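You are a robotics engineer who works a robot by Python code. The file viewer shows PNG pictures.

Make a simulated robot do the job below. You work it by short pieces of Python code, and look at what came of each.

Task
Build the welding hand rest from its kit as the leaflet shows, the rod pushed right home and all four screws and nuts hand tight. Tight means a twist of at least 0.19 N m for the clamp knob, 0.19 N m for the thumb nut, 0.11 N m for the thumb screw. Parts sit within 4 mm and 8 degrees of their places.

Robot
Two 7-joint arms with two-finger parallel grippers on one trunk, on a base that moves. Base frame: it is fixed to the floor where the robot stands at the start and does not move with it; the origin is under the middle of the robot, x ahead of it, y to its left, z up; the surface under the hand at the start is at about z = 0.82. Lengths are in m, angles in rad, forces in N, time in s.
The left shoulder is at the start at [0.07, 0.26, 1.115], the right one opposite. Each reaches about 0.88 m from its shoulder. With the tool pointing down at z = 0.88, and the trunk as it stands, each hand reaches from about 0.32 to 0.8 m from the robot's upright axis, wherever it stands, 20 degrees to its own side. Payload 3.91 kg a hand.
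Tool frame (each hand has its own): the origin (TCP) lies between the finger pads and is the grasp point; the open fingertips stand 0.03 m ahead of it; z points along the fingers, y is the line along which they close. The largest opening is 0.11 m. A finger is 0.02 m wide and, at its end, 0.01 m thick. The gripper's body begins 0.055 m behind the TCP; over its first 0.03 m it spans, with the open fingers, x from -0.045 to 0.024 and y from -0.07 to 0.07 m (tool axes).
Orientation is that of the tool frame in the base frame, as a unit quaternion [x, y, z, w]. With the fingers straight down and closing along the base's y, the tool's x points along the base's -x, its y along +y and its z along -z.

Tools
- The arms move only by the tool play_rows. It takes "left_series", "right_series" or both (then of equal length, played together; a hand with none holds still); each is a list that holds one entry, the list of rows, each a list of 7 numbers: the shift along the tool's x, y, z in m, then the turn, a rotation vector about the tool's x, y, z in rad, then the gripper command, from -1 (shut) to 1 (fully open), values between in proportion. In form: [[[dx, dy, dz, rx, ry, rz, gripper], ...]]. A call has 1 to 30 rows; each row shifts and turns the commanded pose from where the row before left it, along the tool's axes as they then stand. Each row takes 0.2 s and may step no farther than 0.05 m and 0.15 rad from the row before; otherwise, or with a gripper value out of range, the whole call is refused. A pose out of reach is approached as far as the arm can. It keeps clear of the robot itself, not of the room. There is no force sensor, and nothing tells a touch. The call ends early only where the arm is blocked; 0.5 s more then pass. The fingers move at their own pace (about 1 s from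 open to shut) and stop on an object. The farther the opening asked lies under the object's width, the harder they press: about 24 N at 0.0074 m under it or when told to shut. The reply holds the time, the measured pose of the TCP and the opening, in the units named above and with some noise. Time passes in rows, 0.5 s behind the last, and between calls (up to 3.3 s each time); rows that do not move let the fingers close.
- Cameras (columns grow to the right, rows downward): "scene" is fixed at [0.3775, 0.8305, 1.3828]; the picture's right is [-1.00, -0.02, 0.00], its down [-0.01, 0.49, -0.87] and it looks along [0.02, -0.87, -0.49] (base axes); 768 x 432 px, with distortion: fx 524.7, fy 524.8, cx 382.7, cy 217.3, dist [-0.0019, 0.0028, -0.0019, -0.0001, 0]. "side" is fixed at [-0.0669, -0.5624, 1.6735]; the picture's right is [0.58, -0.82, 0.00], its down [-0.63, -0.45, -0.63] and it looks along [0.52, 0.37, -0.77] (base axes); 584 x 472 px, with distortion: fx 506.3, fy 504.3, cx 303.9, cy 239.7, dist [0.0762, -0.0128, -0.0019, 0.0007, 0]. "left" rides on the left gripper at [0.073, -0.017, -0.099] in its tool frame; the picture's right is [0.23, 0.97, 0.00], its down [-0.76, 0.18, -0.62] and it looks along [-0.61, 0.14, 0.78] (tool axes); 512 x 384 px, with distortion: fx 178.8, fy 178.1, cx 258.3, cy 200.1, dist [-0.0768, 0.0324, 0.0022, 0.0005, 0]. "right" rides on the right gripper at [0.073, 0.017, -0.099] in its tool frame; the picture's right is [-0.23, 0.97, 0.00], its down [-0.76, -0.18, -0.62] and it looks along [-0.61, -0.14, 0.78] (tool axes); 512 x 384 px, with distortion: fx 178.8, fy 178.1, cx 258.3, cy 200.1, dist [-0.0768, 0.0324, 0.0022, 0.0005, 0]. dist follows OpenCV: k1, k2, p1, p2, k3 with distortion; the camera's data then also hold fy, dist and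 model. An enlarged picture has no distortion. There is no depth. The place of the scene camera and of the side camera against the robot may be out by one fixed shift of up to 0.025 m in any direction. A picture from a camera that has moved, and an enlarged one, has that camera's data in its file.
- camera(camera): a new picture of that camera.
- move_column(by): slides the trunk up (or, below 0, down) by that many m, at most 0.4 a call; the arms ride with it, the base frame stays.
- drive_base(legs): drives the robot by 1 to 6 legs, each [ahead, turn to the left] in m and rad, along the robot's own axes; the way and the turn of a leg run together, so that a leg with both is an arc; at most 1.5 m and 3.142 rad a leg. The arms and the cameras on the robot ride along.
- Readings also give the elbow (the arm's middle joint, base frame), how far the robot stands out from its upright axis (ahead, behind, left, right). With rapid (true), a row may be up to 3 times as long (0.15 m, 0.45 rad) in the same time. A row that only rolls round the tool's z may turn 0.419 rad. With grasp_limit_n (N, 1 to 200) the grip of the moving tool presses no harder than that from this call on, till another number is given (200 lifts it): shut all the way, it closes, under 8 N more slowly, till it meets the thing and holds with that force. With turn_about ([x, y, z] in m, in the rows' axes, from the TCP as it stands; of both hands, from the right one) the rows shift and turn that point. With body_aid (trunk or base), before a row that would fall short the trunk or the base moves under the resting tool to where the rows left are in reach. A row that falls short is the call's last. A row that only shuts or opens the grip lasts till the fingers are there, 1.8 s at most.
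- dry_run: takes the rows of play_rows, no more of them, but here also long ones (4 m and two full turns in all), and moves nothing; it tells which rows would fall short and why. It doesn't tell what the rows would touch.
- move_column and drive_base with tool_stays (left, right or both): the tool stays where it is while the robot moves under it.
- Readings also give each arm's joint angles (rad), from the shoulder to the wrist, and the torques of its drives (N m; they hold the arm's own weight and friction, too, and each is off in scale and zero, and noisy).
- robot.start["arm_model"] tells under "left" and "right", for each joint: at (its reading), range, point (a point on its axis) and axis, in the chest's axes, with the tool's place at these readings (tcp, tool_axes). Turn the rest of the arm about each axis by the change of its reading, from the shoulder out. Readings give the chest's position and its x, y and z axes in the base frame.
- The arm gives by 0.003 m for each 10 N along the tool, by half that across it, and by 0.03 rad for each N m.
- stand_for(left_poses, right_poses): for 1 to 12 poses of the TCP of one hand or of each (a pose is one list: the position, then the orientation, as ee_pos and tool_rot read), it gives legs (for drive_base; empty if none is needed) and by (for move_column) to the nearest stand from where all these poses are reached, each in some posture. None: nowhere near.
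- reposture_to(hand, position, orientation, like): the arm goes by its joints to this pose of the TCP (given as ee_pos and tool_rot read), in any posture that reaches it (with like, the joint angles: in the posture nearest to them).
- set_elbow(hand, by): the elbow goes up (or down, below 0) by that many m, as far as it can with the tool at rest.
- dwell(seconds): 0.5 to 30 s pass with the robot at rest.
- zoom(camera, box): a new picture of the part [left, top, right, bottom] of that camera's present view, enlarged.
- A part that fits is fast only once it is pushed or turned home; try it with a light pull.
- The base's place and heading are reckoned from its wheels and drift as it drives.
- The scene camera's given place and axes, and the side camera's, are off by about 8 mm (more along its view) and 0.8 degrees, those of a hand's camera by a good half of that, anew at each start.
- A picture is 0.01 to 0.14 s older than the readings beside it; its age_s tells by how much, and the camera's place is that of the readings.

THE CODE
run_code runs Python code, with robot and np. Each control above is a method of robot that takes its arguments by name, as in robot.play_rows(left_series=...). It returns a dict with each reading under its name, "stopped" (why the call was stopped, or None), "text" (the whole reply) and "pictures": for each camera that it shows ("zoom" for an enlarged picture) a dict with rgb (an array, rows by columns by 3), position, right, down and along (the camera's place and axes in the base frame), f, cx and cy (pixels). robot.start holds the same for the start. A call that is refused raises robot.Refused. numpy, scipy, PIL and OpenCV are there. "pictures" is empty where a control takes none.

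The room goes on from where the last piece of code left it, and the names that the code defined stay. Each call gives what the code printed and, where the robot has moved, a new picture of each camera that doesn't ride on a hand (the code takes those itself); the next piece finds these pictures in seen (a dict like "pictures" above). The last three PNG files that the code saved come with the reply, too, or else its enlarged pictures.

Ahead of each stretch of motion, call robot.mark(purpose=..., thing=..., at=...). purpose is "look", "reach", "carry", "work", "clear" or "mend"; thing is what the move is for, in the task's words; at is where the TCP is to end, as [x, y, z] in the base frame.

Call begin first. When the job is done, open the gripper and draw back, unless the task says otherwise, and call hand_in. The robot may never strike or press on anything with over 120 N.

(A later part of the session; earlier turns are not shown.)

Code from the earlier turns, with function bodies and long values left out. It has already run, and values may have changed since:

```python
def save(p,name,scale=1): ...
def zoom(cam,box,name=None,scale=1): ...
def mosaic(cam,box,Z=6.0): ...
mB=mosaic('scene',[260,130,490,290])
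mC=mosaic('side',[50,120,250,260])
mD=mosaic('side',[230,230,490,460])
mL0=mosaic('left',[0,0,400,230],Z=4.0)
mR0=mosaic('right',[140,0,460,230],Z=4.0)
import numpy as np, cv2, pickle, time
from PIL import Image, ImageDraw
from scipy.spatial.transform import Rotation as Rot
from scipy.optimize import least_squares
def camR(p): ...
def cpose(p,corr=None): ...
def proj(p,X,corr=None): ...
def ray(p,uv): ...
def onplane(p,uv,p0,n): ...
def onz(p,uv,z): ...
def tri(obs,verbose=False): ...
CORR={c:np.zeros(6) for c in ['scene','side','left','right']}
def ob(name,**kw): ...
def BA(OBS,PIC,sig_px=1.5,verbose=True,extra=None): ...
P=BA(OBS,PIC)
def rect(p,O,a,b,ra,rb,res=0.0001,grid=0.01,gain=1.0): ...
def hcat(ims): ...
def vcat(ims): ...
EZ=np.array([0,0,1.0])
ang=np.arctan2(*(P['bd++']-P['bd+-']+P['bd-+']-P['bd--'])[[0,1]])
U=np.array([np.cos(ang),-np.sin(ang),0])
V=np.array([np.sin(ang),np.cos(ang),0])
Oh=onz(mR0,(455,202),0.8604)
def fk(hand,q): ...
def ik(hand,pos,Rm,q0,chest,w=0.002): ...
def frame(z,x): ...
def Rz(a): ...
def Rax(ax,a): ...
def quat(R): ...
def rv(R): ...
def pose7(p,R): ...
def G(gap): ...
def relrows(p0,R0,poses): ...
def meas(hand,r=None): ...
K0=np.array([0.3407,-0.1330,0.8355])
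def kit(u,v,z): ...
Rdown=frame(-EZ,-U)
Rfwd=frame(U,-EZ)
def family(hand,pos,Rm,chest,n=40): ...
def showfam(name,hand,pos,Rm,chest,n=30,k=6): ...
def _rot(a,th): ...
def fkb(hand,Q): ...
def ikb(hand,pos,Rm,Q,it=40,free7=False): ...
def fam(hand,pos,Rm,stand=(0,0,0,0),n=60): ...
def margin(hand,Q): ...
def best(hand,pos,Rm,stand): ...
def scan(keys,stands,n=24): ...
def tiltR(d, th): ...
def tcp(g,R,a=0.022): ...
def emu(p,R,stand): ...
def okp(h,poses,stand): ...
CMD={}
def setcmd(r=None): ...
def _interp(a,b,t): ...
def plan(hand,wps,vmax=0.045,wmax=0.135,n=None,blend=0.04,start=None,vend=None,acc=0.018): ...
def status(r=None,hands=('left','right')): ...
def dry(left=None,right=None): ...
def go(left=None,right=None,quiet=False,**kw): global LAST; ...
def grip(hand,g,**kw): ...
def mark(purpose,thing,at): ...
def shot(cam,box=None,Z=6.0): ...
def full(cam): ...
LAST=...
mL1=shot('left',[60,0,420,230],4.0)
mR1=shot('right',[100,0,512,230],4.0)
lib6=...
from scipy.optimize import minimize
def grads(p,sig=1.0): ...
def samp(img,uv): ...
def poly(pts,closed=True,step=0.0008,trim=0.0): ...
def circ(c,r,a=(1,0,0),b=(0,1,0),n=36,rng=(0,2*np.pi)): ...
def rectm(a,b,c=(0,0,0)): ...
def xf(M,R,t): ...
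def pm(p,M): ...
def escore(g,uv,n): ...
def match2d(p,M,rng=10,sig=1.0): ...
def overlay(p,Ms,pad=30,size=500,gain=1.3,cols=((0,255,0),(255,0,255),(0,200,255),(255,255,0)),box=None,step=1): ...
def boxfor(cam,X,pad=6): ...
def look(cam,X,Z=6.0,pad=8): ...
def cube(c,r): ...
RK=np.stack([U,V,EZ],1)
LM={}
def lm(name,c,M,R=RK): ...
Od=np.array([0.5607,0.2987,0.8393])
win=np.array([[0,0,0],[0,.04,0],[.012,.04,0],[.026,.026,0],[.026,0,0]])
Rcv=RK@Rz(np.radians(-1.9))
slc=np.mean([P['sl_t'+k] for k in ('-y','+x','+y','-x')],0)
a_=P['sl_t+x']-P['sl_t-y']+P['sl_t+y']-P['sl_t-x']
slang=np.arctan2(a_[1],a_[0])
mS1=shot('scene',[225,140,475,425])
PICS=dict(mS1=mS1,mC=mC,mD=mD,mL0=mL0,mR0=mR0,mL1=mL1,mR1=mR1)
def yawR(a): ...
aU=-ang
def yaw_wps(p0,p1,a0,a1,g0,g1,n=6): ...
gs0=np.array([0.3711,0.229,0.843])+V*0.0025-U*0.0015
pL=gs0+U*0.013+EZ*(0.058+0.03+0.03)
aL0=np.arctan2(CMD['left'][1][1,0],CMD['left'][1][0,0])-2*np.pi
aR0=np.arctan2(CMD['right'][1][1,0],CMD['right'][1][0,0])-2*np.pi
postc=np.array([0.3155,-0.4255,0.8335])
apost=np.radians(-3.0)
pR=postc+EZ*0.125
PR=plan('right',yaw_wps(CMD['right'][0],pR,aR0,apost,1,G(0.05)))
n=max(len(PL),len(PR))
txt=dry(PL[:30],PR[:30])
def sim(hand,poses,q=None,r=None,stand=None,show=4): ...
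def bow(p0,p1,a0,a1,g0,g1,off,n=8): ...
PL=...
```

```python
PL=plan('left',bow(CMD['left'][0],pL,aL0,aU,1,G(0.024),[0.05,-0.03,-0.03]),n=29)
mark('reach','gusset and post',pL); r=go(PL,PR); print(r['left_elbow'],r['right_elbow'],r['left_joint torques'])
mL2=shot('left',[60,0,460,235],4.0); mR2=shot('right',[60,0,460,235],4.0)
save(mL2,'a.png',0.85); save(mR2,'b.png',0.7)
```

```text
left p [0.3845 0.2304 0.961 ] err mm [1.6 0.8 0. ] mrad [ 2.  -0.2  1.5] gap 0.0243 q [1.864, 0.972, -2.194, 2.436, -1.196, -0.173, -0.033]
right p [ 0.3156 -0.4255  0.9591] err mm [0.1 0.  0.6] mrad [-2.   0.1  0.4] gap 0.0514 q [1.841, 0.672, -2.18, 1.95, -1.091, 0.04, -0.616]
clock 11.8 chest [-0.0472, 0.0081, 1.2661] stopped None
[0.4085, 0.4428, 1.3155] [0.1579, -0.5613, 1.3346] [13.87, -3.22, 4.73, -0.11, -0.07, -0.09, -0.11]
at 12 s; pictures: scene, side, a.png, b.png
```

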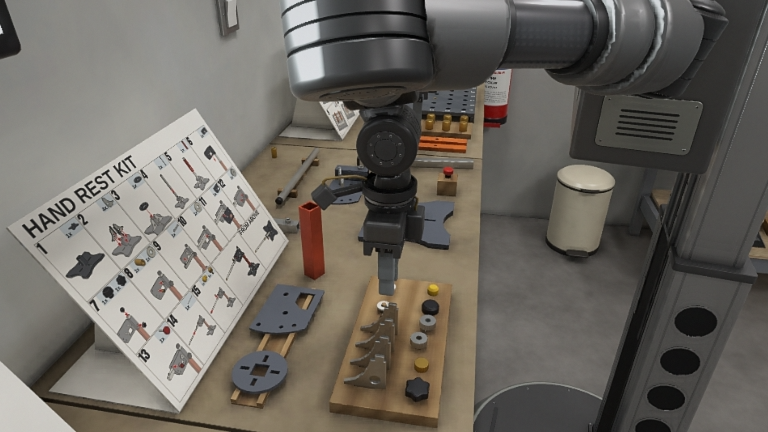

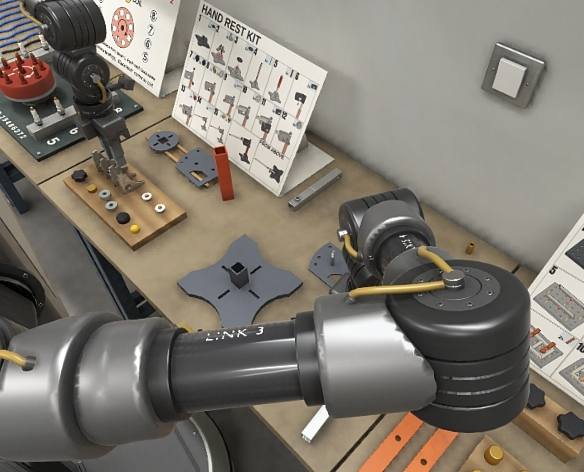

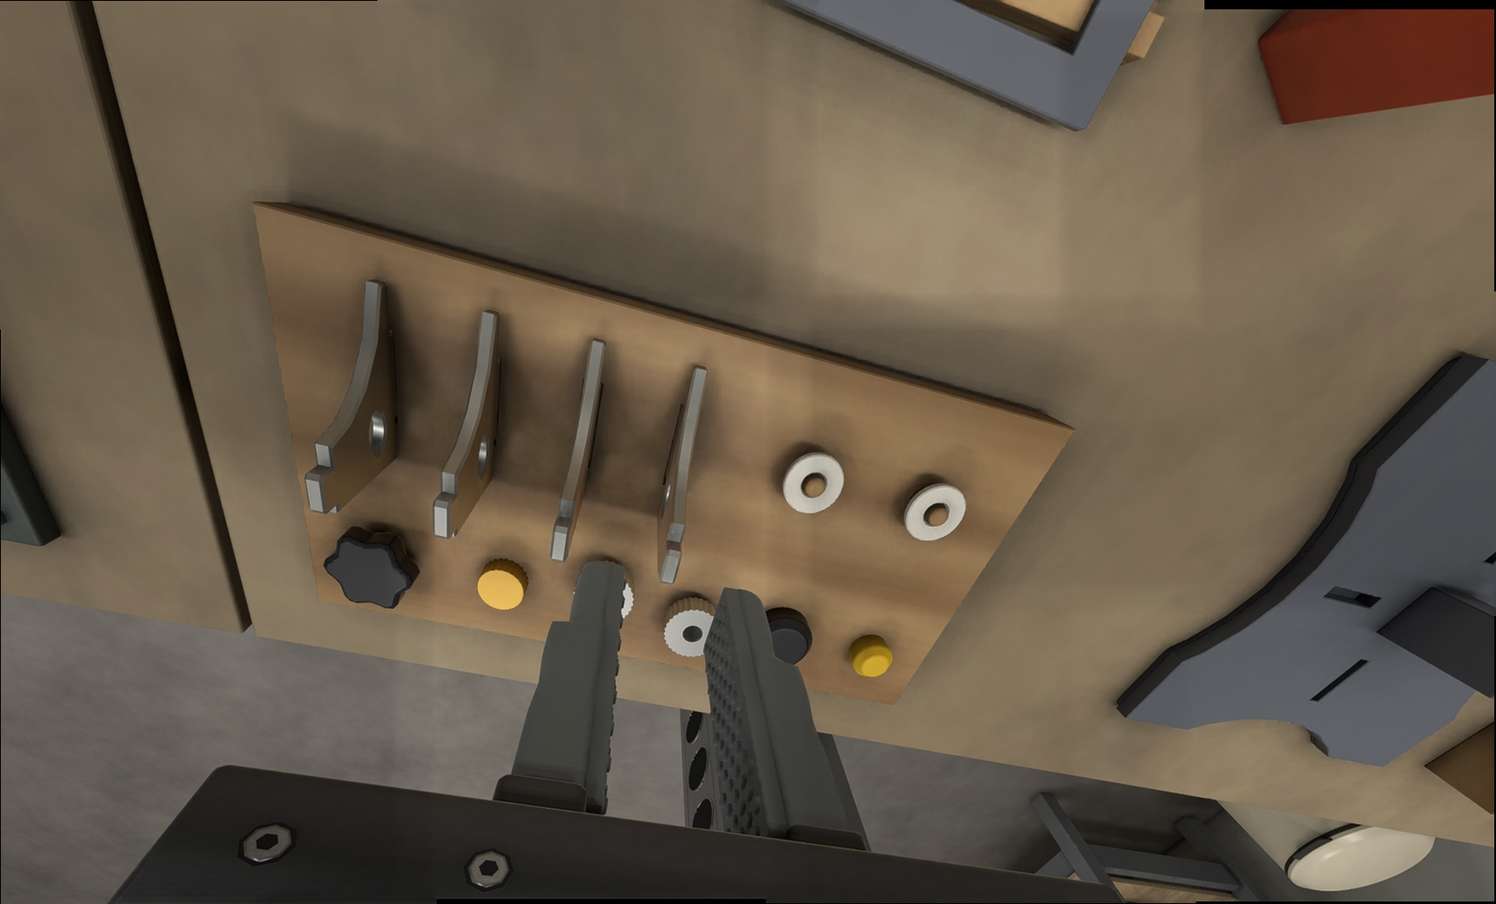

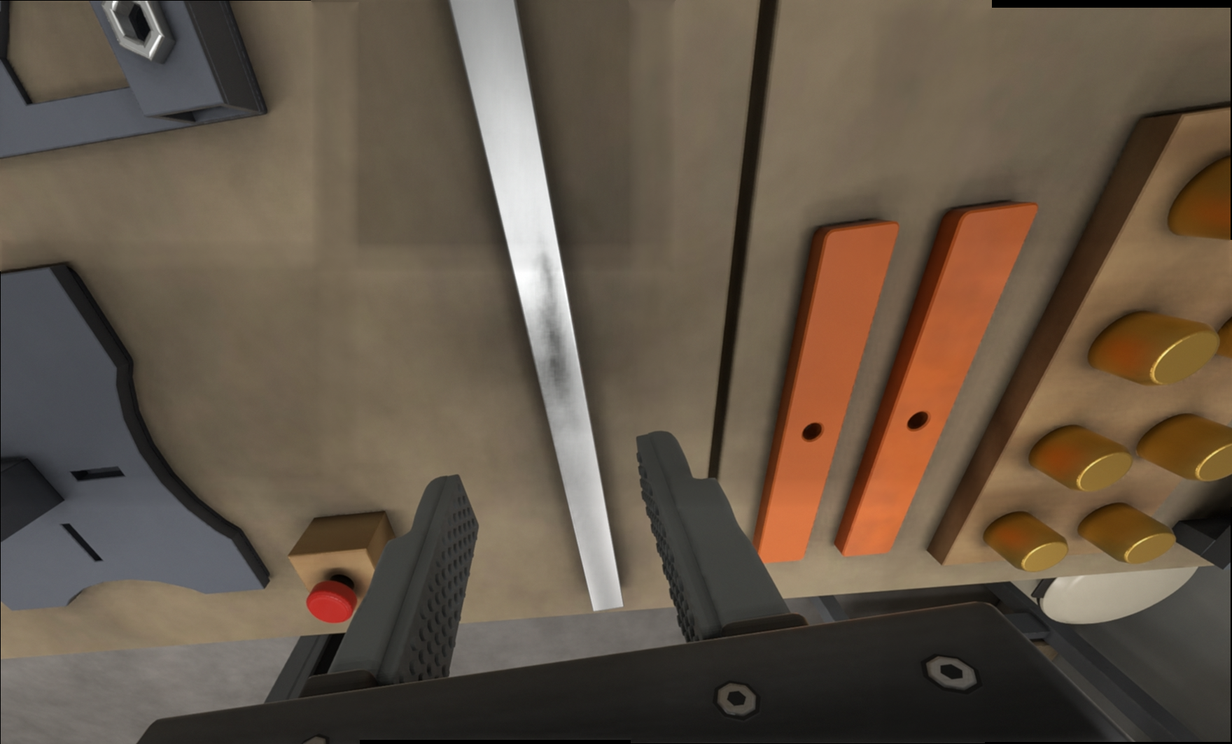

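```python
lib7=r'''
STANDT={1:np.zeros(3)}   # reported frame -> world: (x,y,yaw)
def standRT(s,v=None):
    v=STANDT[s] if v is None else v
    return Rz(v[2]),np.array([v[0],v[1],0.])
def cpose(p,corr=None,sv=None,dp=None):
    c=CORR[p['cam']] if corr is None else corr
    if '_R' not in p: p['_R']=camR(p)
    R=p['_R']; t=np.asarray(p['position'],float)+R@c[:3]; R=R@Rot.from_rotvec(c[3:6]).as_matrix()
    if p['cam'] in('left','right'):
        Rs,ts=standRT(p.get('stand',CUR[0]),sv); R=Rs@R; t=Rs@t+ts
    dp=p.get('dp') if dp is None else dp
    if dp is not None: t=t+dp[:3]; R=Rot.from_rotvec(dp[3:]).as_matrix()@R
    return R,t
CUR=[1]
def shot(cam,box=None,Z=6.0):
    m=mosaic(cam,box,Z); m['cam']=cam; m['read']=LAST; m['stand']=CUR[0]; return m
def collect(k,rng=8,qmin=1.7,smin=0.55,only=None,skip=()):
    p=PICS[k]; R,t=cpose(p); out={}
    for n,(c,M) in LM.items():
        if (only is not None and n not in only) or n in skip or (c-t)@R[:,2]<0.03: continue
        d,s,q=match2d(p,xf(M,np.eye(3),c),rng=rng)
        if d is not None and q>qmin and s>smin and np.abs(d).max()<rng-0.5: out[n]=proj(p,c)+d
    OB2[k]=out; return out
def BA2(sig=0.4,psig=(0.0004,0.0008),verbose=True,extra=None):
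    cams=['scene','side','left','right']; pk=list(OB2); hp=[k for k in pk if PICS[k]['cam'] in('left','right')]
    names=[n for n in LM if sum(n in OB2[k] for k in pk)>=2]; ix={n:i for i,n in enumerate(names)}
    sts=sorted({PICS[k]['stand'] for k in hp}-{1})
    O={k:([ix[n] for n in OB2[k] if n in ix],np.array([OB2[k][n] for n in OB2[k] if n in ix])) for k in pk}
    a=24; b=a+3*len(sts); c=b+6*len(hp)
    def un(v): return {cm:v[6*i:6*i+6] for i,cm in enumerate(cams)},{s:v[a+3*i:a+3*i+3] for i,s in enumerate(sts)},{k:v[b+6*i:b+6*i+6] for i,k in enumerate(hp)},v[c:].reshape(-1,3)
    def res(v,split=False):
        cs,ss,dps,X=un(v); r=[]; d={}
        for k in pk:
            p=PICS[k]; i,uv=O[k]
            if not len(i): continue
            R,t=cpose(p,cs[p['cam']],ss.get(p.get('stand')),dps.get(k)); Y=(X[i]-t)@R
            e=p['f']*Y[:,:2]/Y[:,2:]+[p['cx'],p['cy']]-uv; d[k]=e; s_=np.hypot(sig,p['f']/Y[:,2:]*0.00006); e=e/s_
            e=e/(1+(e**2).sum(1,keepdims=True)/9)**0.4; r.append(e.ravel())
        for cm in cams: r.append(cs[cm]/(np.array([.015]*3+[.012]*3) if cm in('scene','side') else np.array([.003]*3+[.006]*3)))
        for s in sts: r.append(ss[s]/np.array([.01,.01,.03]))
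        for k in hp: r.append(dps[k]/np.repeat(psig,3))
        if extra: r.append(extra(cs))
        return d if split else np.concatenate(r)
    v0=np.concatenate([CORR[cm] for cm in cams]+[STANDT.setdefault(s,np.zeros(3)) for s in sts]+[PICS[k].get('dp',np.zeros(6)) for k in hp]+[LM[n][0] for n in names])
    s=least_squares(res,v0,x_scale=0.001,max_nfev=25); cs,ss,dps,X=un(s.x); d=res(s.x,True)
    sd=np.sqrt(np.diag(np.linalg.inv(s.jac.T@s.jac)))
    for i,cm in enumerate(cams): CORR[cm]=cs[cm].copy(); verbose and print(cm,np.round(cs[cm]*1000,1),'+-',np.round(sd[6*i:6*i+6]*1000,1))
    for st in sts: STANDT[st]=ss[st].copy(); verbose and print('stand',st,ss[st]*1000)
    for k in hp: PICS[k]['dp']=dps[k].copy()
    for n in names: LM[n][0]=X[ix[n]].copy()
    if verbose:
        for k in d:
            e=np.linalg.norm(d[k],axis=1); print(k,len(e),'med %.2f'%np.median(e),np.round(dps[k]*1000,1) if k in dps else '',[(names[i],round(float(x),1)) for i,x in zip(O[k][0],e) if x>1.5])
'''
open('lib7.py','w').write(lib7); exec(lib7)
STANDT[0]=np.zeros(3)
for m,s in ((mL0,0),(mR0,0),(mL1,1),(mR1,1),(mL2,1),(mR2,1)): m['stand']=s
mE=shot('side',[170,215,350,335])
PICS.update(mL2=mL2,mR2=mR2,mE=mE)
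for n in ('wash1','wash2'): lm(n,P[n],circ([0,0,0],.0104,n=60))
lm('or1',tri([(mR1,np.array((429,263))/0.9),(mR2,np.array((811,431))/0.7),(mD,np.array((855,1061))/0.85)],1),circ([0,0,0],.0046))
lm('or2',tri([(mR1,np.array((361,299))/0.9),(mR2,np.array((918,420))/0.7),(mD,np.array((982,1177))/0.85)],1),circ([0,0,0],.0046))
OB2={}
PICS['mS1b']=mB
for it in range(2):
    for k in PICS: collect(k,rng=12 if it==0 else 4,qmin=1.7 if it==0 else 1.25,only=('or1','or2') if k=='mS1b' else None,skip={'mL1':('hd_1','hd_2'),'mL0':('slot3',),'mL2':('nut2','nut1'),'mS1':('wash2','slot3')}.get(k,()))
    BA2(verbose=it==1)
for n in LM: print(n,np.round(LM[n][0],4).tolist(),end='; ')
save(mE,'a.png',0.7)
```

```text
[ 0.2552 -0.5402  0.8385] [2.28, 4.43, 2.5]
[ 0.2471 -0.5889  0.8392] [2.25, 4.39, 2.54]
scene [-9.9 -6.1 10.6 -2.5 14.1  3.2] +- [2.3 2.  1.7 0.7 2.8 1.8]
side [11.3 -3.9 -6.  -3.1  4.  -1.8] +- [2.6 1.9 2.3 1.1 2.1 2.5]
left [-1.6 -2.3 -3.6 -3.6  7.1  5.9] +- [0.5 1.4 1.7 1.2 2.  2.5]
right [-0.3  1.5  3.3  1.8 -5.4 -2. ] +- [1.6 2.  2.1 3.7 2.9 2.9]
stand 0 [-0.4884 -0.4544  0.4569]
mS1 33 med 0.10  [('bd+1-1', 1.8), ('bc-1-1', 2.3)]
mC 22 med 0.13  [('bd+1+1', 1.6)]
mD 4 med 0.18  []
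mL0 32 med 0.14 [-0.2 -0.1  0.1 -0.1  0.  -0.7] [('bd-1-1', 1.5)]
mR0 4 med 0.19 [ 0.2  0.1  0.2  0.2 -0.3  0.3] []
mL1 32 med 0.14 [ 0.1  0.  -0.1  0.1 -0.1  0.6] []
mR1 7 med 0.15 [-0.1 -0.  -0.2 -0.2  0.4 -0.3] []
mL2 9 med 0.16 [ 0.   0.  -0.1 -0.2  0.   0.1] []
mE 12 med 0.15  []
mS1b 2 med 0.07  []
slot0 [0.3807, -0.1428, 0.8355]; slot1 [0.3464, -0.0944, 0.8354]; slot2 [0.2982, -0.1289, 0.8354]; slot3 [0.3323, -0.1773, 0.8357]; bc+1+1 [0.4429, -0.0622, 0.8354]; bd+1+1 [0.4582, 0.3546, 0.8437]; bc+1-1 [0.4131, -0.2392, 0.8354]; bd+1-1 [0.412, 0.0795, 0.8434]; bc-1+1 [0.266, -0.0325, 0.8354]; bd-1+1 [0.3209, 0.3777, 0.8439]; bc-1-1 [0.2366, -0.209, 0.8358]; bd-1-1 [0.2748, 0.1025, 0.8435]; sock [0.3395, -0.1359, 0.885]; cv_p [0.5531, 0.1261, 0.8378]; cv_s [0.5461, 0.1734, 0.8379]; cv_1 [0.5829, 0.2015, 0.838]; cv_2 [0.547, 0.2066, 0.838]; cv_3 [0.5277, 0.2028, 0.838]; hd_1 [0.5242, -0.2311, 0.8274]; hd_2 [0.4881, -0.2272, 0.8275]; hd_3 [0.469, -0.2318, 0.8274]; dsq [0.5601, 0.2971, 0.84]; dslot0 [0.5817, 0.2935, 0.84]; dslot1 [0.5637, 0.3187, 0.84]; dslot2 [0.5384, 0.3007, 0.84]; dslot3 [0.5565, 0.2755, 0.8399]; nut1 [0.3235, 0.2125, 0.8591]; nut2 [0.3388, 0.2508, 0.8592]; tscrew [0.3372, 0.2941, 0.8541]; hwin [0.4483, -0.3093, 0.8273]; cwin [0.5043, 0.1259, 0.8378]; sleeve [0.5153, 0.0498, 0.9634]; wash1 [0.3814, 0.1248, 0.8553]; wash2 [0.3897, 0.1739, 0.8554]; or1 [0.2523, -0.5412, 0.8347]; or2 [0.244, -0.5904, 0.8346];
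at 12 s; pictures: a.png
```

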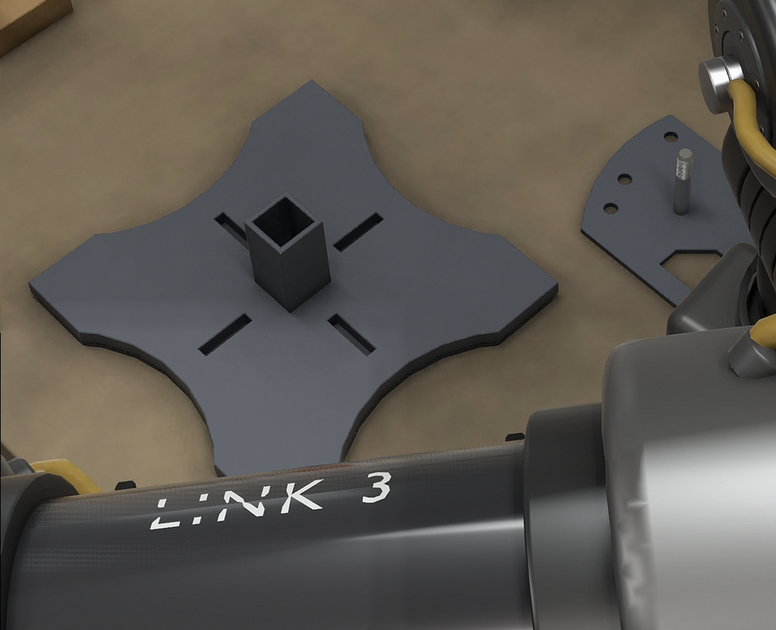

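```python
collect('mR2',rng=25,qmin=1.9); print({n:np.round(v-proj(mR2,LM[n][0]),1).tolist() for n,v in OB2['mR2'].items()})
BA2()
# nominal camera-in-tool from many readings
def est_tc(h,pics):
    Rs=[];ts=[]
    for p,r in pics:
        pe,Re=meas(h,r); Rs.append(Re.T@camR(p)); ts.append(Re.T@(p['position']-pe))
    return Rot.from_matrix(Rs).mean().as_matrix(),np.mean(ts,0),np.array(ts)
for h,ps in (('left',[(mL0,robot.start),(mL1,mL1['read']),(mL2,mL2['read'])]),('right',[(mR0,robot.start),(mR1,mR1['read']),(mR2,mR2['read'])])):
    R_,t_,ts=est_tc(h,ps); print(R_.T,ts)
pe,Re=meas('left')
ms=look('scene',cube(pe+Re@[0,0,0.0],0.04)); mi=look('side',cube(pe,0.04))
hcat([rect(ms,pe+Re@[0,-0.022,0],-Re[:,0],-Re[:,2],(-.025,.025),(-.04,.04),0.0001,gain=1.5),rect(mi,pe+Re@[0,0.022,0],Re[:,0],-Re[:,2],(-.025,.025),(-.04,.04),0.0001,gain=1.5),rect(mL2,pe+Re@[0.01,0,0],Re[:,1],Re[:,2],(-.04,.04),(-.04,.04),0.0001,gain=1.5)]).save('a.png')
```

```text
{'slot2': [2.3, -8.0], 'slot3': [3.0, -9.4], 'bc-1-1': [5.4, -7.6], 'or1': [6.8, -7.6], 'or2': [7.7, -7.3]}
scene [-8.8 -5.2  9.4 -2.2 12.6  2.3] +- [0.9 1.9 1.3 0.7 0.9 1.2]
side [13.3 -3.8 -7.4 -3.4  3.  -3.2] +- [1.2 1.7 1.7 1.  1.1 0.9]
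left [-1.9 -2.4 -3.5 -3.4  7.9  4.4] +- [0.4 1.4 1.7 1.2 0.9 0.8]
right [-0.5  2.3  3.7  0.1 -5.4 -4.8] +- [0.7 1.6 1.7 2.9 1.5 1.1]
stand 0 [-0.6335 -0.4204  0.4519]
mS1 33 med 0.09  [('bd+1-1', 1.7)]
mC 22 med 0.12  [('bd+1+1', 1.6)]
mD 4 med 0.20  []
mL0 32 med 0.15 [-0.2 -0.   0.1 -0.1  0.  -0.6] [('bd-1-1', 1.6)]
mR0 4 med 0.19 [ 0.2  0.   0.1  0.1 -0.2  0.3] []
mL1 32 med 0.14 [ 0.1 -0.1  0.2 -0.  -0.2  0.6] []
mR1 7 med 0.18 [-0.1  0.  -0.2  0.1  0.3 -0.8] []
mL2 9 med 0.18 [ 0.  -0.  -0.3 -0.3 -0.1  0. ] []
mR2 5 med 0.12 [-0.   0.1  0.   0.2  0.   0.5] []
mE 12 med 0.17  []
mS1b 2 med 0.06  []
[[ 0.2263  0.9741 -0.0005]
 [-0.7616  0.1766 -0.6236]
 [-0.6073  0.1415  0.7818]] [[ 0.0733 -0.0173 -0.0985]
 [ 0.074  -0.0173 -0.0987]
 [ 0.0727 -0.0154 -0.0991]]
[[-0.2277  0.9737  0.0014]
 [-0.7617 -0.1773 -0.6232]
 [-0.6066 -0.143   0.782 ]] [[ 0.0736  0.0171 -0.098 ]
 [ 0.0731  0.0171 -0.0988]
 [ 0.0719  0.0172 -0.0985]]
at 12 s; pictures: a.png
```

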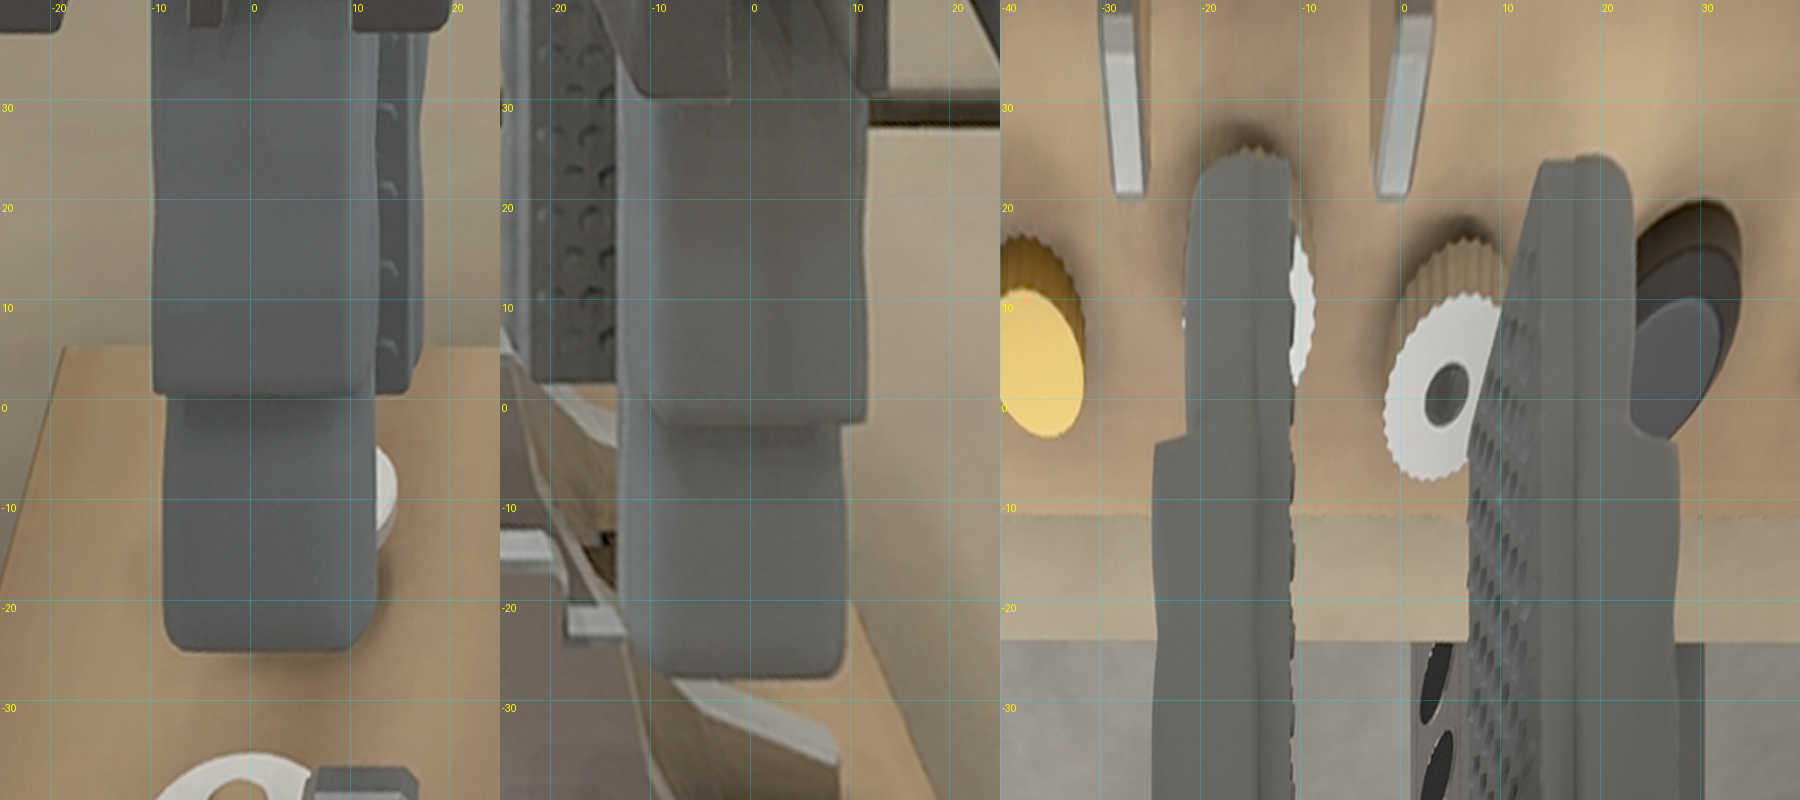

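```python
lib8=r'''
TC={}
for _h,_s in (('left',1),('right',-1)):
    al=np.array([-0.6066,0.1419*_s,0.7822]); al/=np.linalg.norm(al); ri=np.array([0.1419*_s,0.6066,0]); ri/=np.linalg.norm(ri)
    TC[_h]=(np.stack([ri,np.cross(al,ri),al],1),np.array([0.0733,-0.0172*_s,-0.0987]))
def toolpose(p,world=True):
    """tool pose from a hand camera's picture data"""
    Rc=camR(p); Rt=Rc@TC[p['cam']][0].T; t=np.asarray(p['position'],float)-Rt@TC[p['cam']][1]
    if world:
        Rs,ts=standRT(p.get('stand',CUR[0])); Rt=Rs@Rt; t=Rs@t+ts
        if 'dp' in p:
            Rd=Rot.from_rotvec(p['dp'][3:]).as_matrix(); c=cpose(p,dp=np.zeros(6))[1]; t=c+Rd@(t-c)+p['dp'][:3]; Rt=Rd@Rt
    return t,Rt
def now(h,world=True): return toolpose(full(h),world)
def status(r=None,hands=('left','right')):
    r=LAST if r is None else r
    for h in hands:
        p,R=now(h,False); p2,R2=meas(h,r)
        print(h,'p',np.round(p,4),'err mm',np.round((p-CMD[h][0])*1000,1),'mrad',np.round(rv(R@CMD[h][1].T)*1000,1),'read err',np.round((p2-CMD[h][0])*1000,1),'gap',r[h+'_finger_gap'],'q',np.round(r[h+'_joint angles'],2).tolist())
    print('clock',r['clock'],'chest z',r['chest position'][2],'stopped',r['stopped'])
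'''
open('lib8.py','w').write(lib8); exec(lib8)
status()
pe,Re=toolpose(mL2)
hcat([rect(ms,pe+Re@[0,-0.0122,0],-Re[:,0],-Re[:,2],(-.02,.02),(-.04,.02),0.0001,gain=1.5),rect(ms,pe+Re@[0,0.0122,0],-Re[:,0],-Re[:,2],(-.02,.02),(-.04,.02),0.0001,gain=1.5),rect(mi,pe+Re@[0,-0.0122,0],Re[:,0],-Re[:,2],(-.02,.02),(-.04,.02),0.0001,gain=1.5),rect(mL2,pe+Re@[0.01,0,0],Re[:,1],-Re[:,2],(-.03,.03),(-.04,.02),0.0001,gain=1.5)]).save('a.png')
ims=[]
for m,sg in ((mL1,-1),(mL1,1),(mR1,-1),(mR1,1)):
    pe,Re=toolpose(m); ims.append(rect(m,pe+Re@[0,sg*0.055,0],Re[:,0],-Re[:,2],(-.02,.02),(-.04,.04),0.0001,gain=1.8))
hcat(ims).save('b.png')
```

```text
left p [0.3835 0.2288 0.9615] err mm [ 0.6 -0.7  0.5] mrad [1.8 1.1 0. ] read err [1.6 0.8 0. ] gap 0.0243 q [1.86, 0.97, -2.19, 2.44, -1.2, -0.17, -0.03]
right p [ 0.3143 -0.4252  0.9588] err mm [-1.2  0.3  0.3] mrad [-0.5 -1.4 -0.3] read err [0.1 0.  0.6] gap 0.0514 q [1.84, 0.67, -2.18, 1.95, -1.09, 0.04, -0.62]
clock 11.8 chest z 1.2661 stopped None
at 12 s; pictures: a.png, b.png
```

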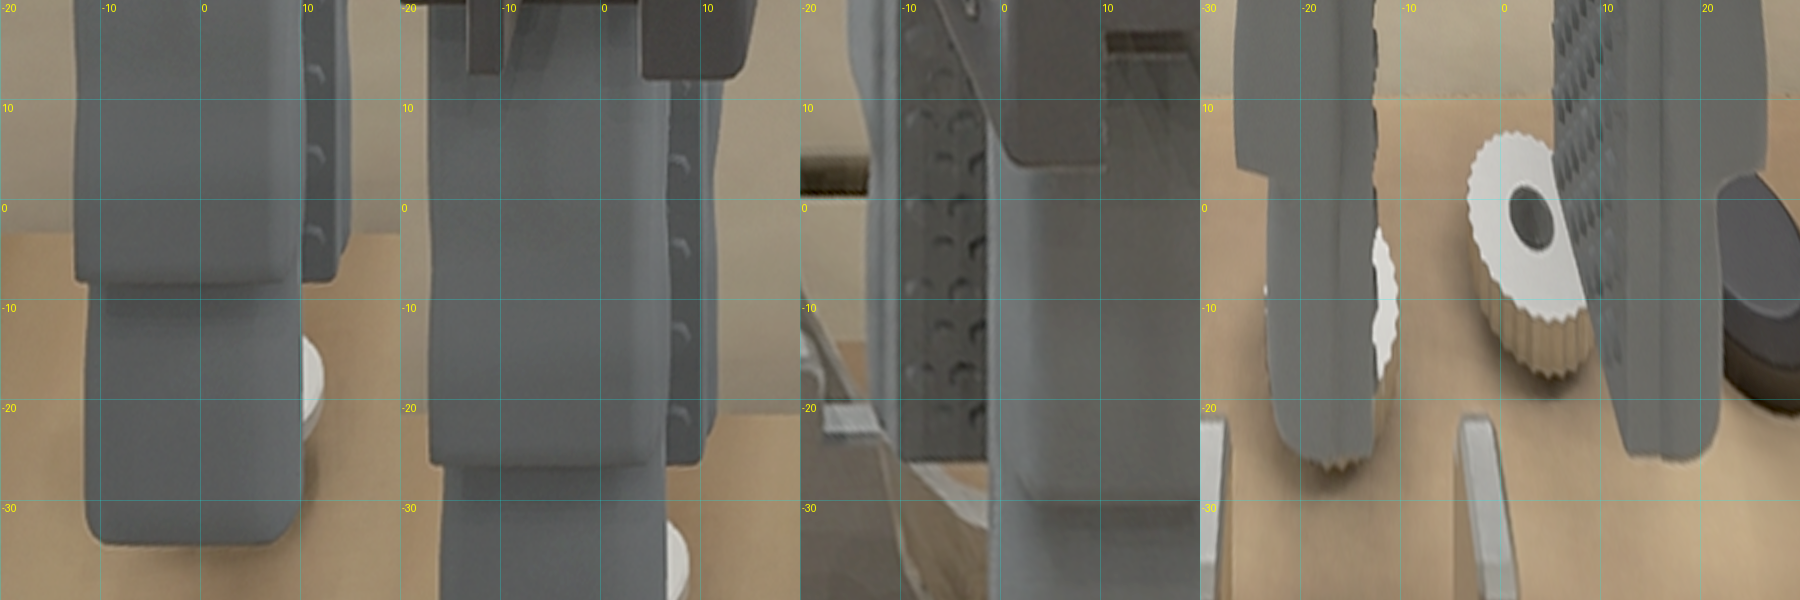

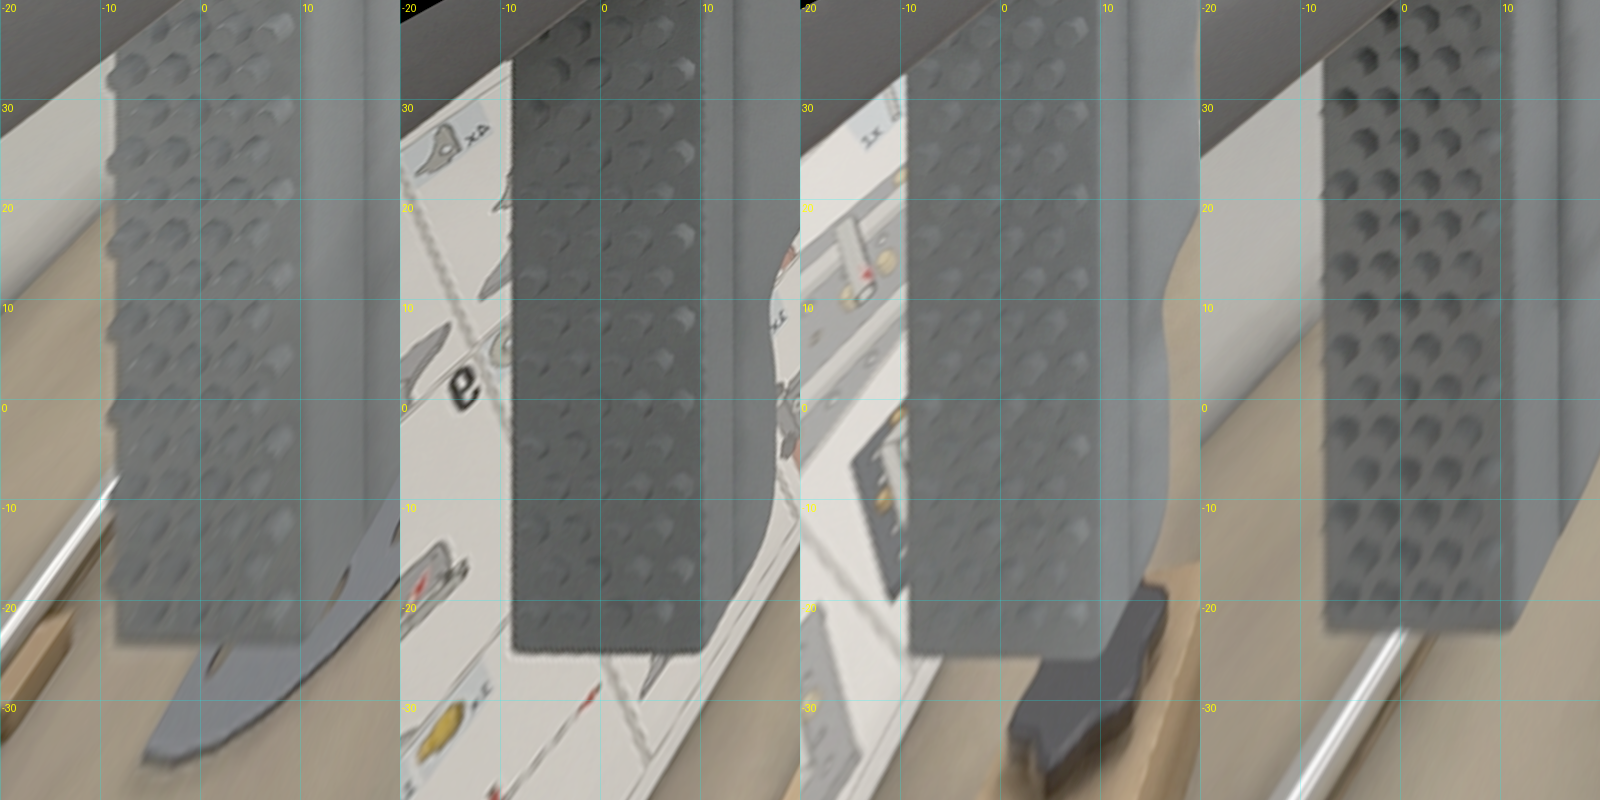

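```python
FING=[]
for m,sg,pts in ((mL1,-1,[(-8.6,24.4),(10.3,24.4)]),(mL1,1,[(-8.8,25.2),(10.2,25.2)]),(mR1,-1,[(-9.3,25.7),(10,25.7)]),(mR1,1,[(-7.7,23.2),(10.9,23.2)])):
    pe,Re=toolpose(m)
    for (x,z),sx in zip(pts,(-1,1)):
        uv=proj(m,pe+Re@[x/1000,sg*.055,z/1000]); FING.append((m['cam'],np.array([sx*.0095,sg*.0555,.026]),(uv-[m['cx'],m['cy']])/m['f']))
def fing_res(cs):
    r=[]
    for h,X,xy in FING:
        R,t=TC[h]; t=t+R@cs[h][:3]; R=R@Rot.from_rotvec(cs[h][3:]).as_matrix(); Y=R.T@(X-t); r+=list((Y[:2]/Y[2]-xy)*670/0.8)
    return np.array(r)
BA2(extra=fing_res); print(fing_res(CORR)*0.8)
def refit_base():
    global K0,U,V,RK,aU,Rdown,Rfwd
    S=np.array([LM['slot%d'%k][0] for k in range(4)]); K0=S.mean(0); d=(S[0]-S[2]); e=S[1]-S[3]
    aU=np.arctan2(d[1]-e[0],d[0]+e[1]); U=np.array([np.cos(aU),np.sin(aU),0]); V=np.cross(EZ,U); RK=np.stack([U,V,EZ],1); Rdown=frame(-EZ,-U); Rfwd=frame(U,-EZ)
    print('K0',K0,'heading',np.degrees(aU),np.linalg.norm(d),np.linalg.norm(e),LM['sock'][0]-K0)
refit_base()
lib9=r'''
def fit3d(items,t0,R0,dof,rngs=None,sig=(2.0,1.0),prior=None,about=None):
    """items: [(pic, model or fn(pic,R,t))]; dof: list of 6-vectors (local: shift, turn); rngs: half ranges"""
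    dof=np.asarray(dof,float); rngs=np.asarray(rngs,float); ab=np.zeros(3) if about is None else np.asarray(about,float)
    def pose(v):
        w=(v*rngs)@dof; R=R0@Rot.from_rotvec(w[3:]).as_matrix(); return R,t0+R0@(ab+w[:3])-R@ab
    def sc(v,s):
        R,t=pose(v); tot=0
        for p,M in items:
            Mw=M(p,R,t) if callable(M) else xf(M,R,t)
            uv,n,L=pm(p,Mw); tot+=(escore(grads(p,s),uv,n)*np.sqrt(L)).sum()/np.sqrt(L).sum()
        return tot/len(items)-(0 if prior is None else prior*(v**2).sum())
    v=np.zeros(len(dof))
    for s,rr in [(sig[0]*1.5,1.0)]+[(x,0.3) for x in sig]:
        for rep in range(2):
            for i in range(len(dof)):
                c=np.linspace(-rr,rr,15)/(1+rep); e=np.eye(len(dof))[i]; v=v+e*c[np.argmax([sc(v+e*x,s) for x in c])]
        v=minimize(lambda x:-sc(x,s),v,method='Nelder-Mead',options=dict(initial_simplex=np.vstack([v,v+np.eye(len(v))*0.1]),xatol=0.003,fatol=1e-4,maxfev=150*len(v))).x
    R,t=pose(v); return t,R,v*rngs,sc(v,sig[-1])
DX,DY,DZ,RX,RY,RZ=np.eye(6)
def wm(p,M,R,t): return M(p,R,t) if callable(M) else xf(M,R,t)
def cylsil(p,c,a,r,s0,s1,step=0.0008):
    """the two silhouette lines of a cylinder (world)"""
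    cam=cpose(p)[1]; a=np.asarray(a,float); d=cam-c; d=d-a*(d@a); D=np.linalg.norm(d); d/=D; n=np.cross(a,d); k=r/D
    return np.concatenate([poly([c+o+a*s0,c+o+a*s1],closed=False,step=step) for o in (r*(k*d+np.sqrt(1-k*k)*n),r*(k*d-np.sqrt(1-k*k)*n))])
'''
open('lib9.py','w').write(lib9); exec(lib9)
gprof=np.array([(56,4.6),(41,10.4),(30,21.6),(22.5,37),(20,49)])/1000
def gface(y): return poly([(x,y,z) for x,z in gprof],closed=False)
Gedge=np.concatenate([gface(.0025),gface(-.0025),poly([(.056,-.0025,.0046),(.056,.0025,.0046)],closed=False,step=.0002),rectm(.0048,.0014,(.008,0,.058))])
def Gside(sg): return np.concatenate([gface(.0025),gface(-.0025),circ([.0146,sg*.0025,.015],.0077,(1,0,0),(0,0,1),40),rectm(.0048,.0014,(.008,0,.058)),poly([(.056,sg*.0025,.0046),(.056,sg*.0025,0)],closed=False,step=.0003)])
zbd=np.mean([LM[n][0][2] for n in LM if n.startswith('bd')]); print(zbd)
GUS=[]; ims=[]
for k in range(4):
    t0=gs0+V*0.0336*k+[-0.001,-0.0015,0]; t0[2]=zbd
    items=[(mL2,Gedge)]+([(mC,Gside(-1))] if k==0 else [])+([(mS1,Gside(1))] if k==3 else [])
    t,R,v,s=fit3d(items,t0,RK,[DX,DY,RZ,RX],[.002,.002,.02,.02]); GUS.append((t,R)); print(k,RK.T@(t-K0),v,s)
    ims+=[overlay(p,xf(M,R,t),size=420) for p,M in items]
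hcat(ims).save('a.png')
```

```text
scene [-9.  -5.3  9.2 -2.3 12.8  2.5] +- [0.8 0.7 0.8 0.6 0.8 1. ]
side [13.2 -3.6 -7.5 -3.4  3.1 -2.9] +- [0.9 1.  0.7 0.9 0.9 0.8]
left [-1.9 -2.4 -3.5 -3.3  7.8  4.9] +- [0.2 0.2 0.2 0.9 0.8 0.7]
right [-0.9  2.5  4.   1.1 -5.2 -4.8] +- [0.2 0.2 0.2 1.4 1.1 0.8]
stand 0 [-0.6866 -0.2907  0.5521]
mS1 33 med 0.10  [('bd+1-1', 1.7), ('bc-1-1', 1.5)]
mC 22 med 0.13  [('bd+1+1', 1.6)]
mD 4 med 0.20  []
mL0 32 med 0.15 [-0.1 -0.1  0.1 -0.2 -0.  -0.5] [('bd-1-1', 1.6)]
mR0 4 med 0.19 [ 0.1  0.1  0.1  0.2 -0.2  0.2] []
mL1 32 med 0.15 [ 0.1 -0.   0.2 -0.  -0.2  0.8] []
mR1 7 med 0.19 [-0.1  0.1 -0.2  0.3  0.3 -1. ] []
mL2 9 med 0.17 [ 0.1 -0.  -0.4 -0.  -0.2  0.2] []
mR2 5 med 0.10 [-0.1 -0.1  0.1  0.1  0.1  0.5] []
mE 12 med 0.14  []
mS1b 2 med 0.04  []
[ 0.0637 -0.7494  0.026  -0.2467  0.128   0.3207 -0.1737  0.8126 -0.3266 -0.2025  0.3685  1.0108 -0.1189 -0.3569 -0.151  -0.369 ]
K0 [ 0.3397 -0.1366  0.8343] heading -9.501818259990717 0.08392308118963561 0.0841767848557634 [ 0.0001 -0.0001  0.0496]
0.8424430257429747
0 [-0.0308  0.3668  0.0081] [ 0.0009  0.0002 -0.032   0.0252] 0.8181215345867432
1 [-0.0317  0.3958  0.0081] [-0.     -0.0044  0.0656 -0.0511] 0.9549659739290096
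2 [-0.0309  0.4321  0.0081] [ 0.0007 -0.0017  0.0444 -0.0361] 0.8541926102293401
3 [-0.031   0.4677  0.0081] [ 0.0007  0.0004  0.0401 -0.0097] 0.6479094791876558
at 12 s; pictures: a.png
```

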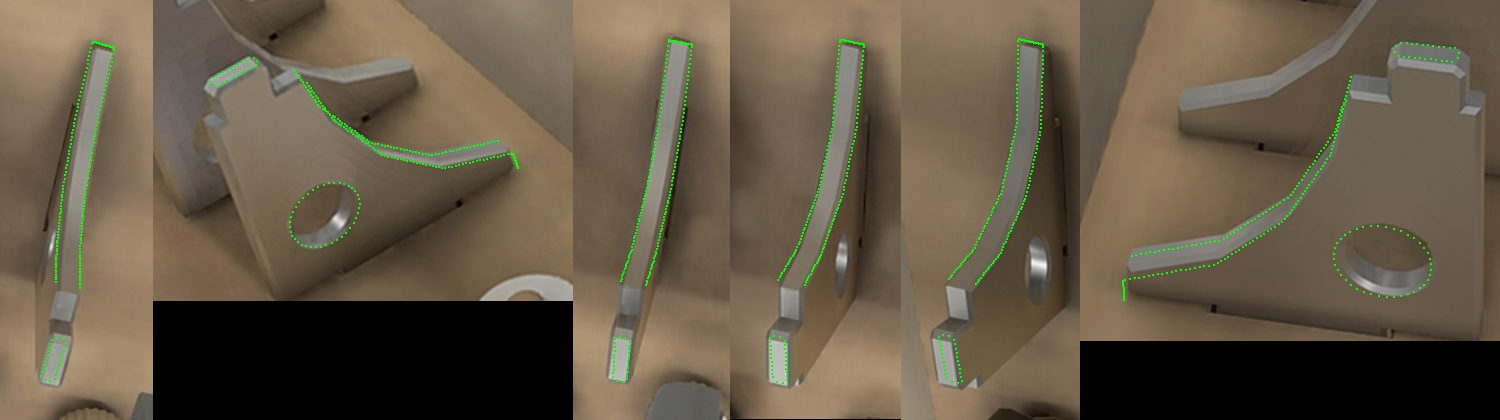

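```python
Og=kit(-0.031,0.36,0); 
def at(z): o=Og.copy(); o[2]=z; return o
vcat([rect(mL2,at(zbd+0.058),V,U,(-.005,.12),(-.003,.022),0.00008,gain=1.3,grid=0.005),rect(mL2,at(zbd+0.0046),V,U,(-.005,.12),(.04,.062),0.00008,gain=1.3,grid=0.005),rect(mS1,at(zbd+0.058),V,U,(-.005,.12),(-.003,.022),0.00008,gain=1.3,grid=0.005),rect(mC,at(zbd+0.058),V,U,(-.005,.12),(-.003,.022),0.00008,gain=1.3,grid=0.005)]).save('a.png')
```

```text
at 12 s; pictures: a.png
```

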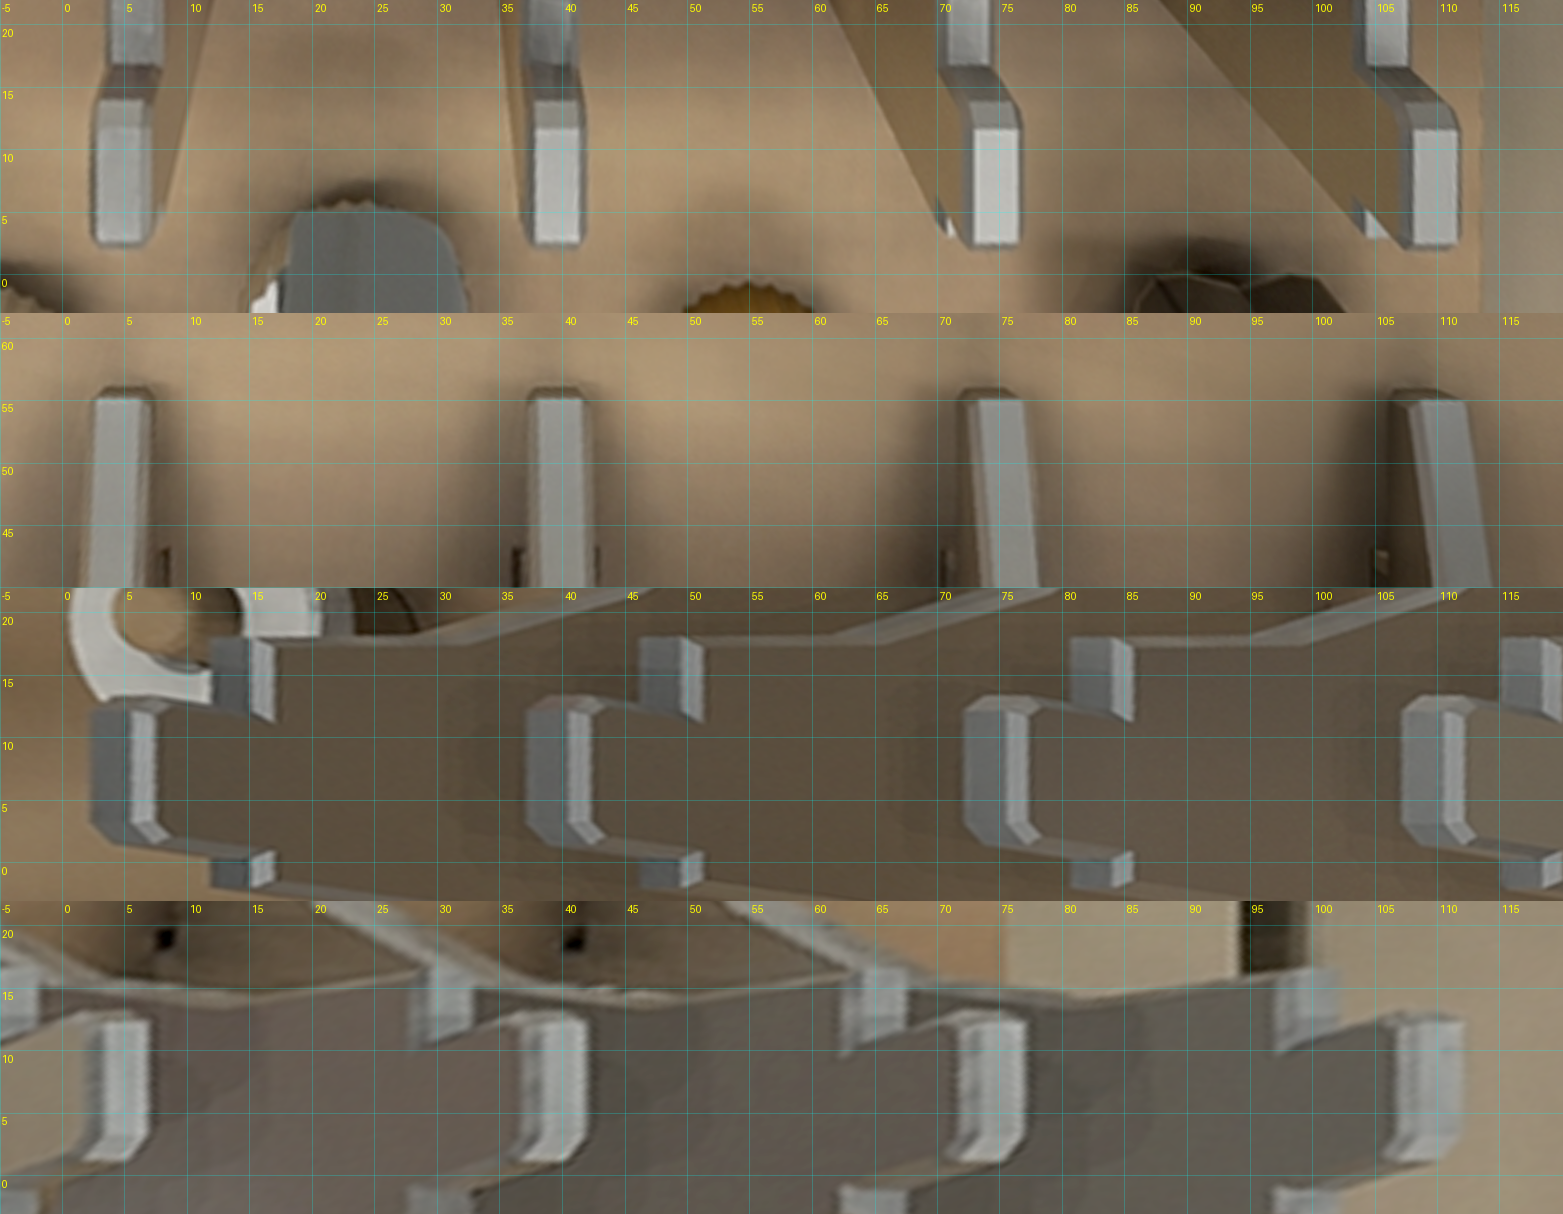

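```python
lib10=r'''
def w2r(p,R):
    Rs,ts=standRT(CUR[0]); return Rs.T@(np.asarray(p,float)-ts),(None if R is None else Rs.T@R)
def r2w(p,R):
    Rs,ts=standRT(CUR[0]); return Rs@np.asarray(p,float)+ts,Rs@R
def sync(h):
    p,R=now(h,False); CMD[h][0]=p; CMD[h][1]=R
def cw(h): return r2w(CMD[h][0],CMD[h][1])
def wplan(h,wps,**kw): return plan(h,[w2r(w[0],w[1])+tuple(w[2:]) for w in wps],**kw)
def blank(): Image.new('RGB',(8,8)).save('z.png')
def safe(left=None,right=None):
    N=max(len(x) for x in (left,right) if x is not None)
    def sub(ps):
        if ps is None: return None
        ps=list(ps)+[ps[-1]]*(N-len(ps)); k=int(np.ceil(N/30)); return ps[k-1::k] if N%k==0 else ps[k-1::k]+[ps[-1]]
    txt=dry(sub(left),sub(right))
    if not txt.startswith('every'): raise RuntimeError(txt)
def mv(h,wps,purpose=None,thing=None,check=True,quiet=False,kw={},**pk):
    ps=wplan(h,wps,**pk)
    if check: safe(**{h:ps})
    if purpose: mark(purpose,thing,ps[-1][0])
    r=go(**{h:ps},quiet=quiet,**kw)
    if r['stopped']: raise RuntimeError(r['text'])
    return r
'''
open('lib10.py','w').write(lib10); exec(lib10)
GO=[at(zbd)+U*(-0.0005)+V*(0.0046+0.03505*k) for k in range(4)]
ggr=np.array([0.013,0,0.059])
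RF=yawR(aU)
sync('left'); sync('right')
pg=GO[0]+RK@ggr
mv('left',[(pg+EZ*0.035,RF,None,0.01),(pg,RF,None)],'reach','gusset',vmax=0.025)
m=look('left',np.concatenate([cube(pg+EZ*-0.02,0.02),cube(GO[0]+U*0.05,0.01)]),Z=4)
overlay(m,xf(Gedge,RK,GO[0]),pad=120,size=800).save('a.png')
```

```text
left p [0.382  0.2274 0.8999] err mm [ 0.3  1.3 -1.6] mrad [1.9 1.  1. ] read err [ 1.9  0.2 -0.6] gap 0.0243 q [1.61, 0.95, -2.16, 2.32, -1.13, -0.34, -0.14]
clock 13.2 chest z 1.2734 stopped None
at 13 s; pictures: scene, side, a.png
```

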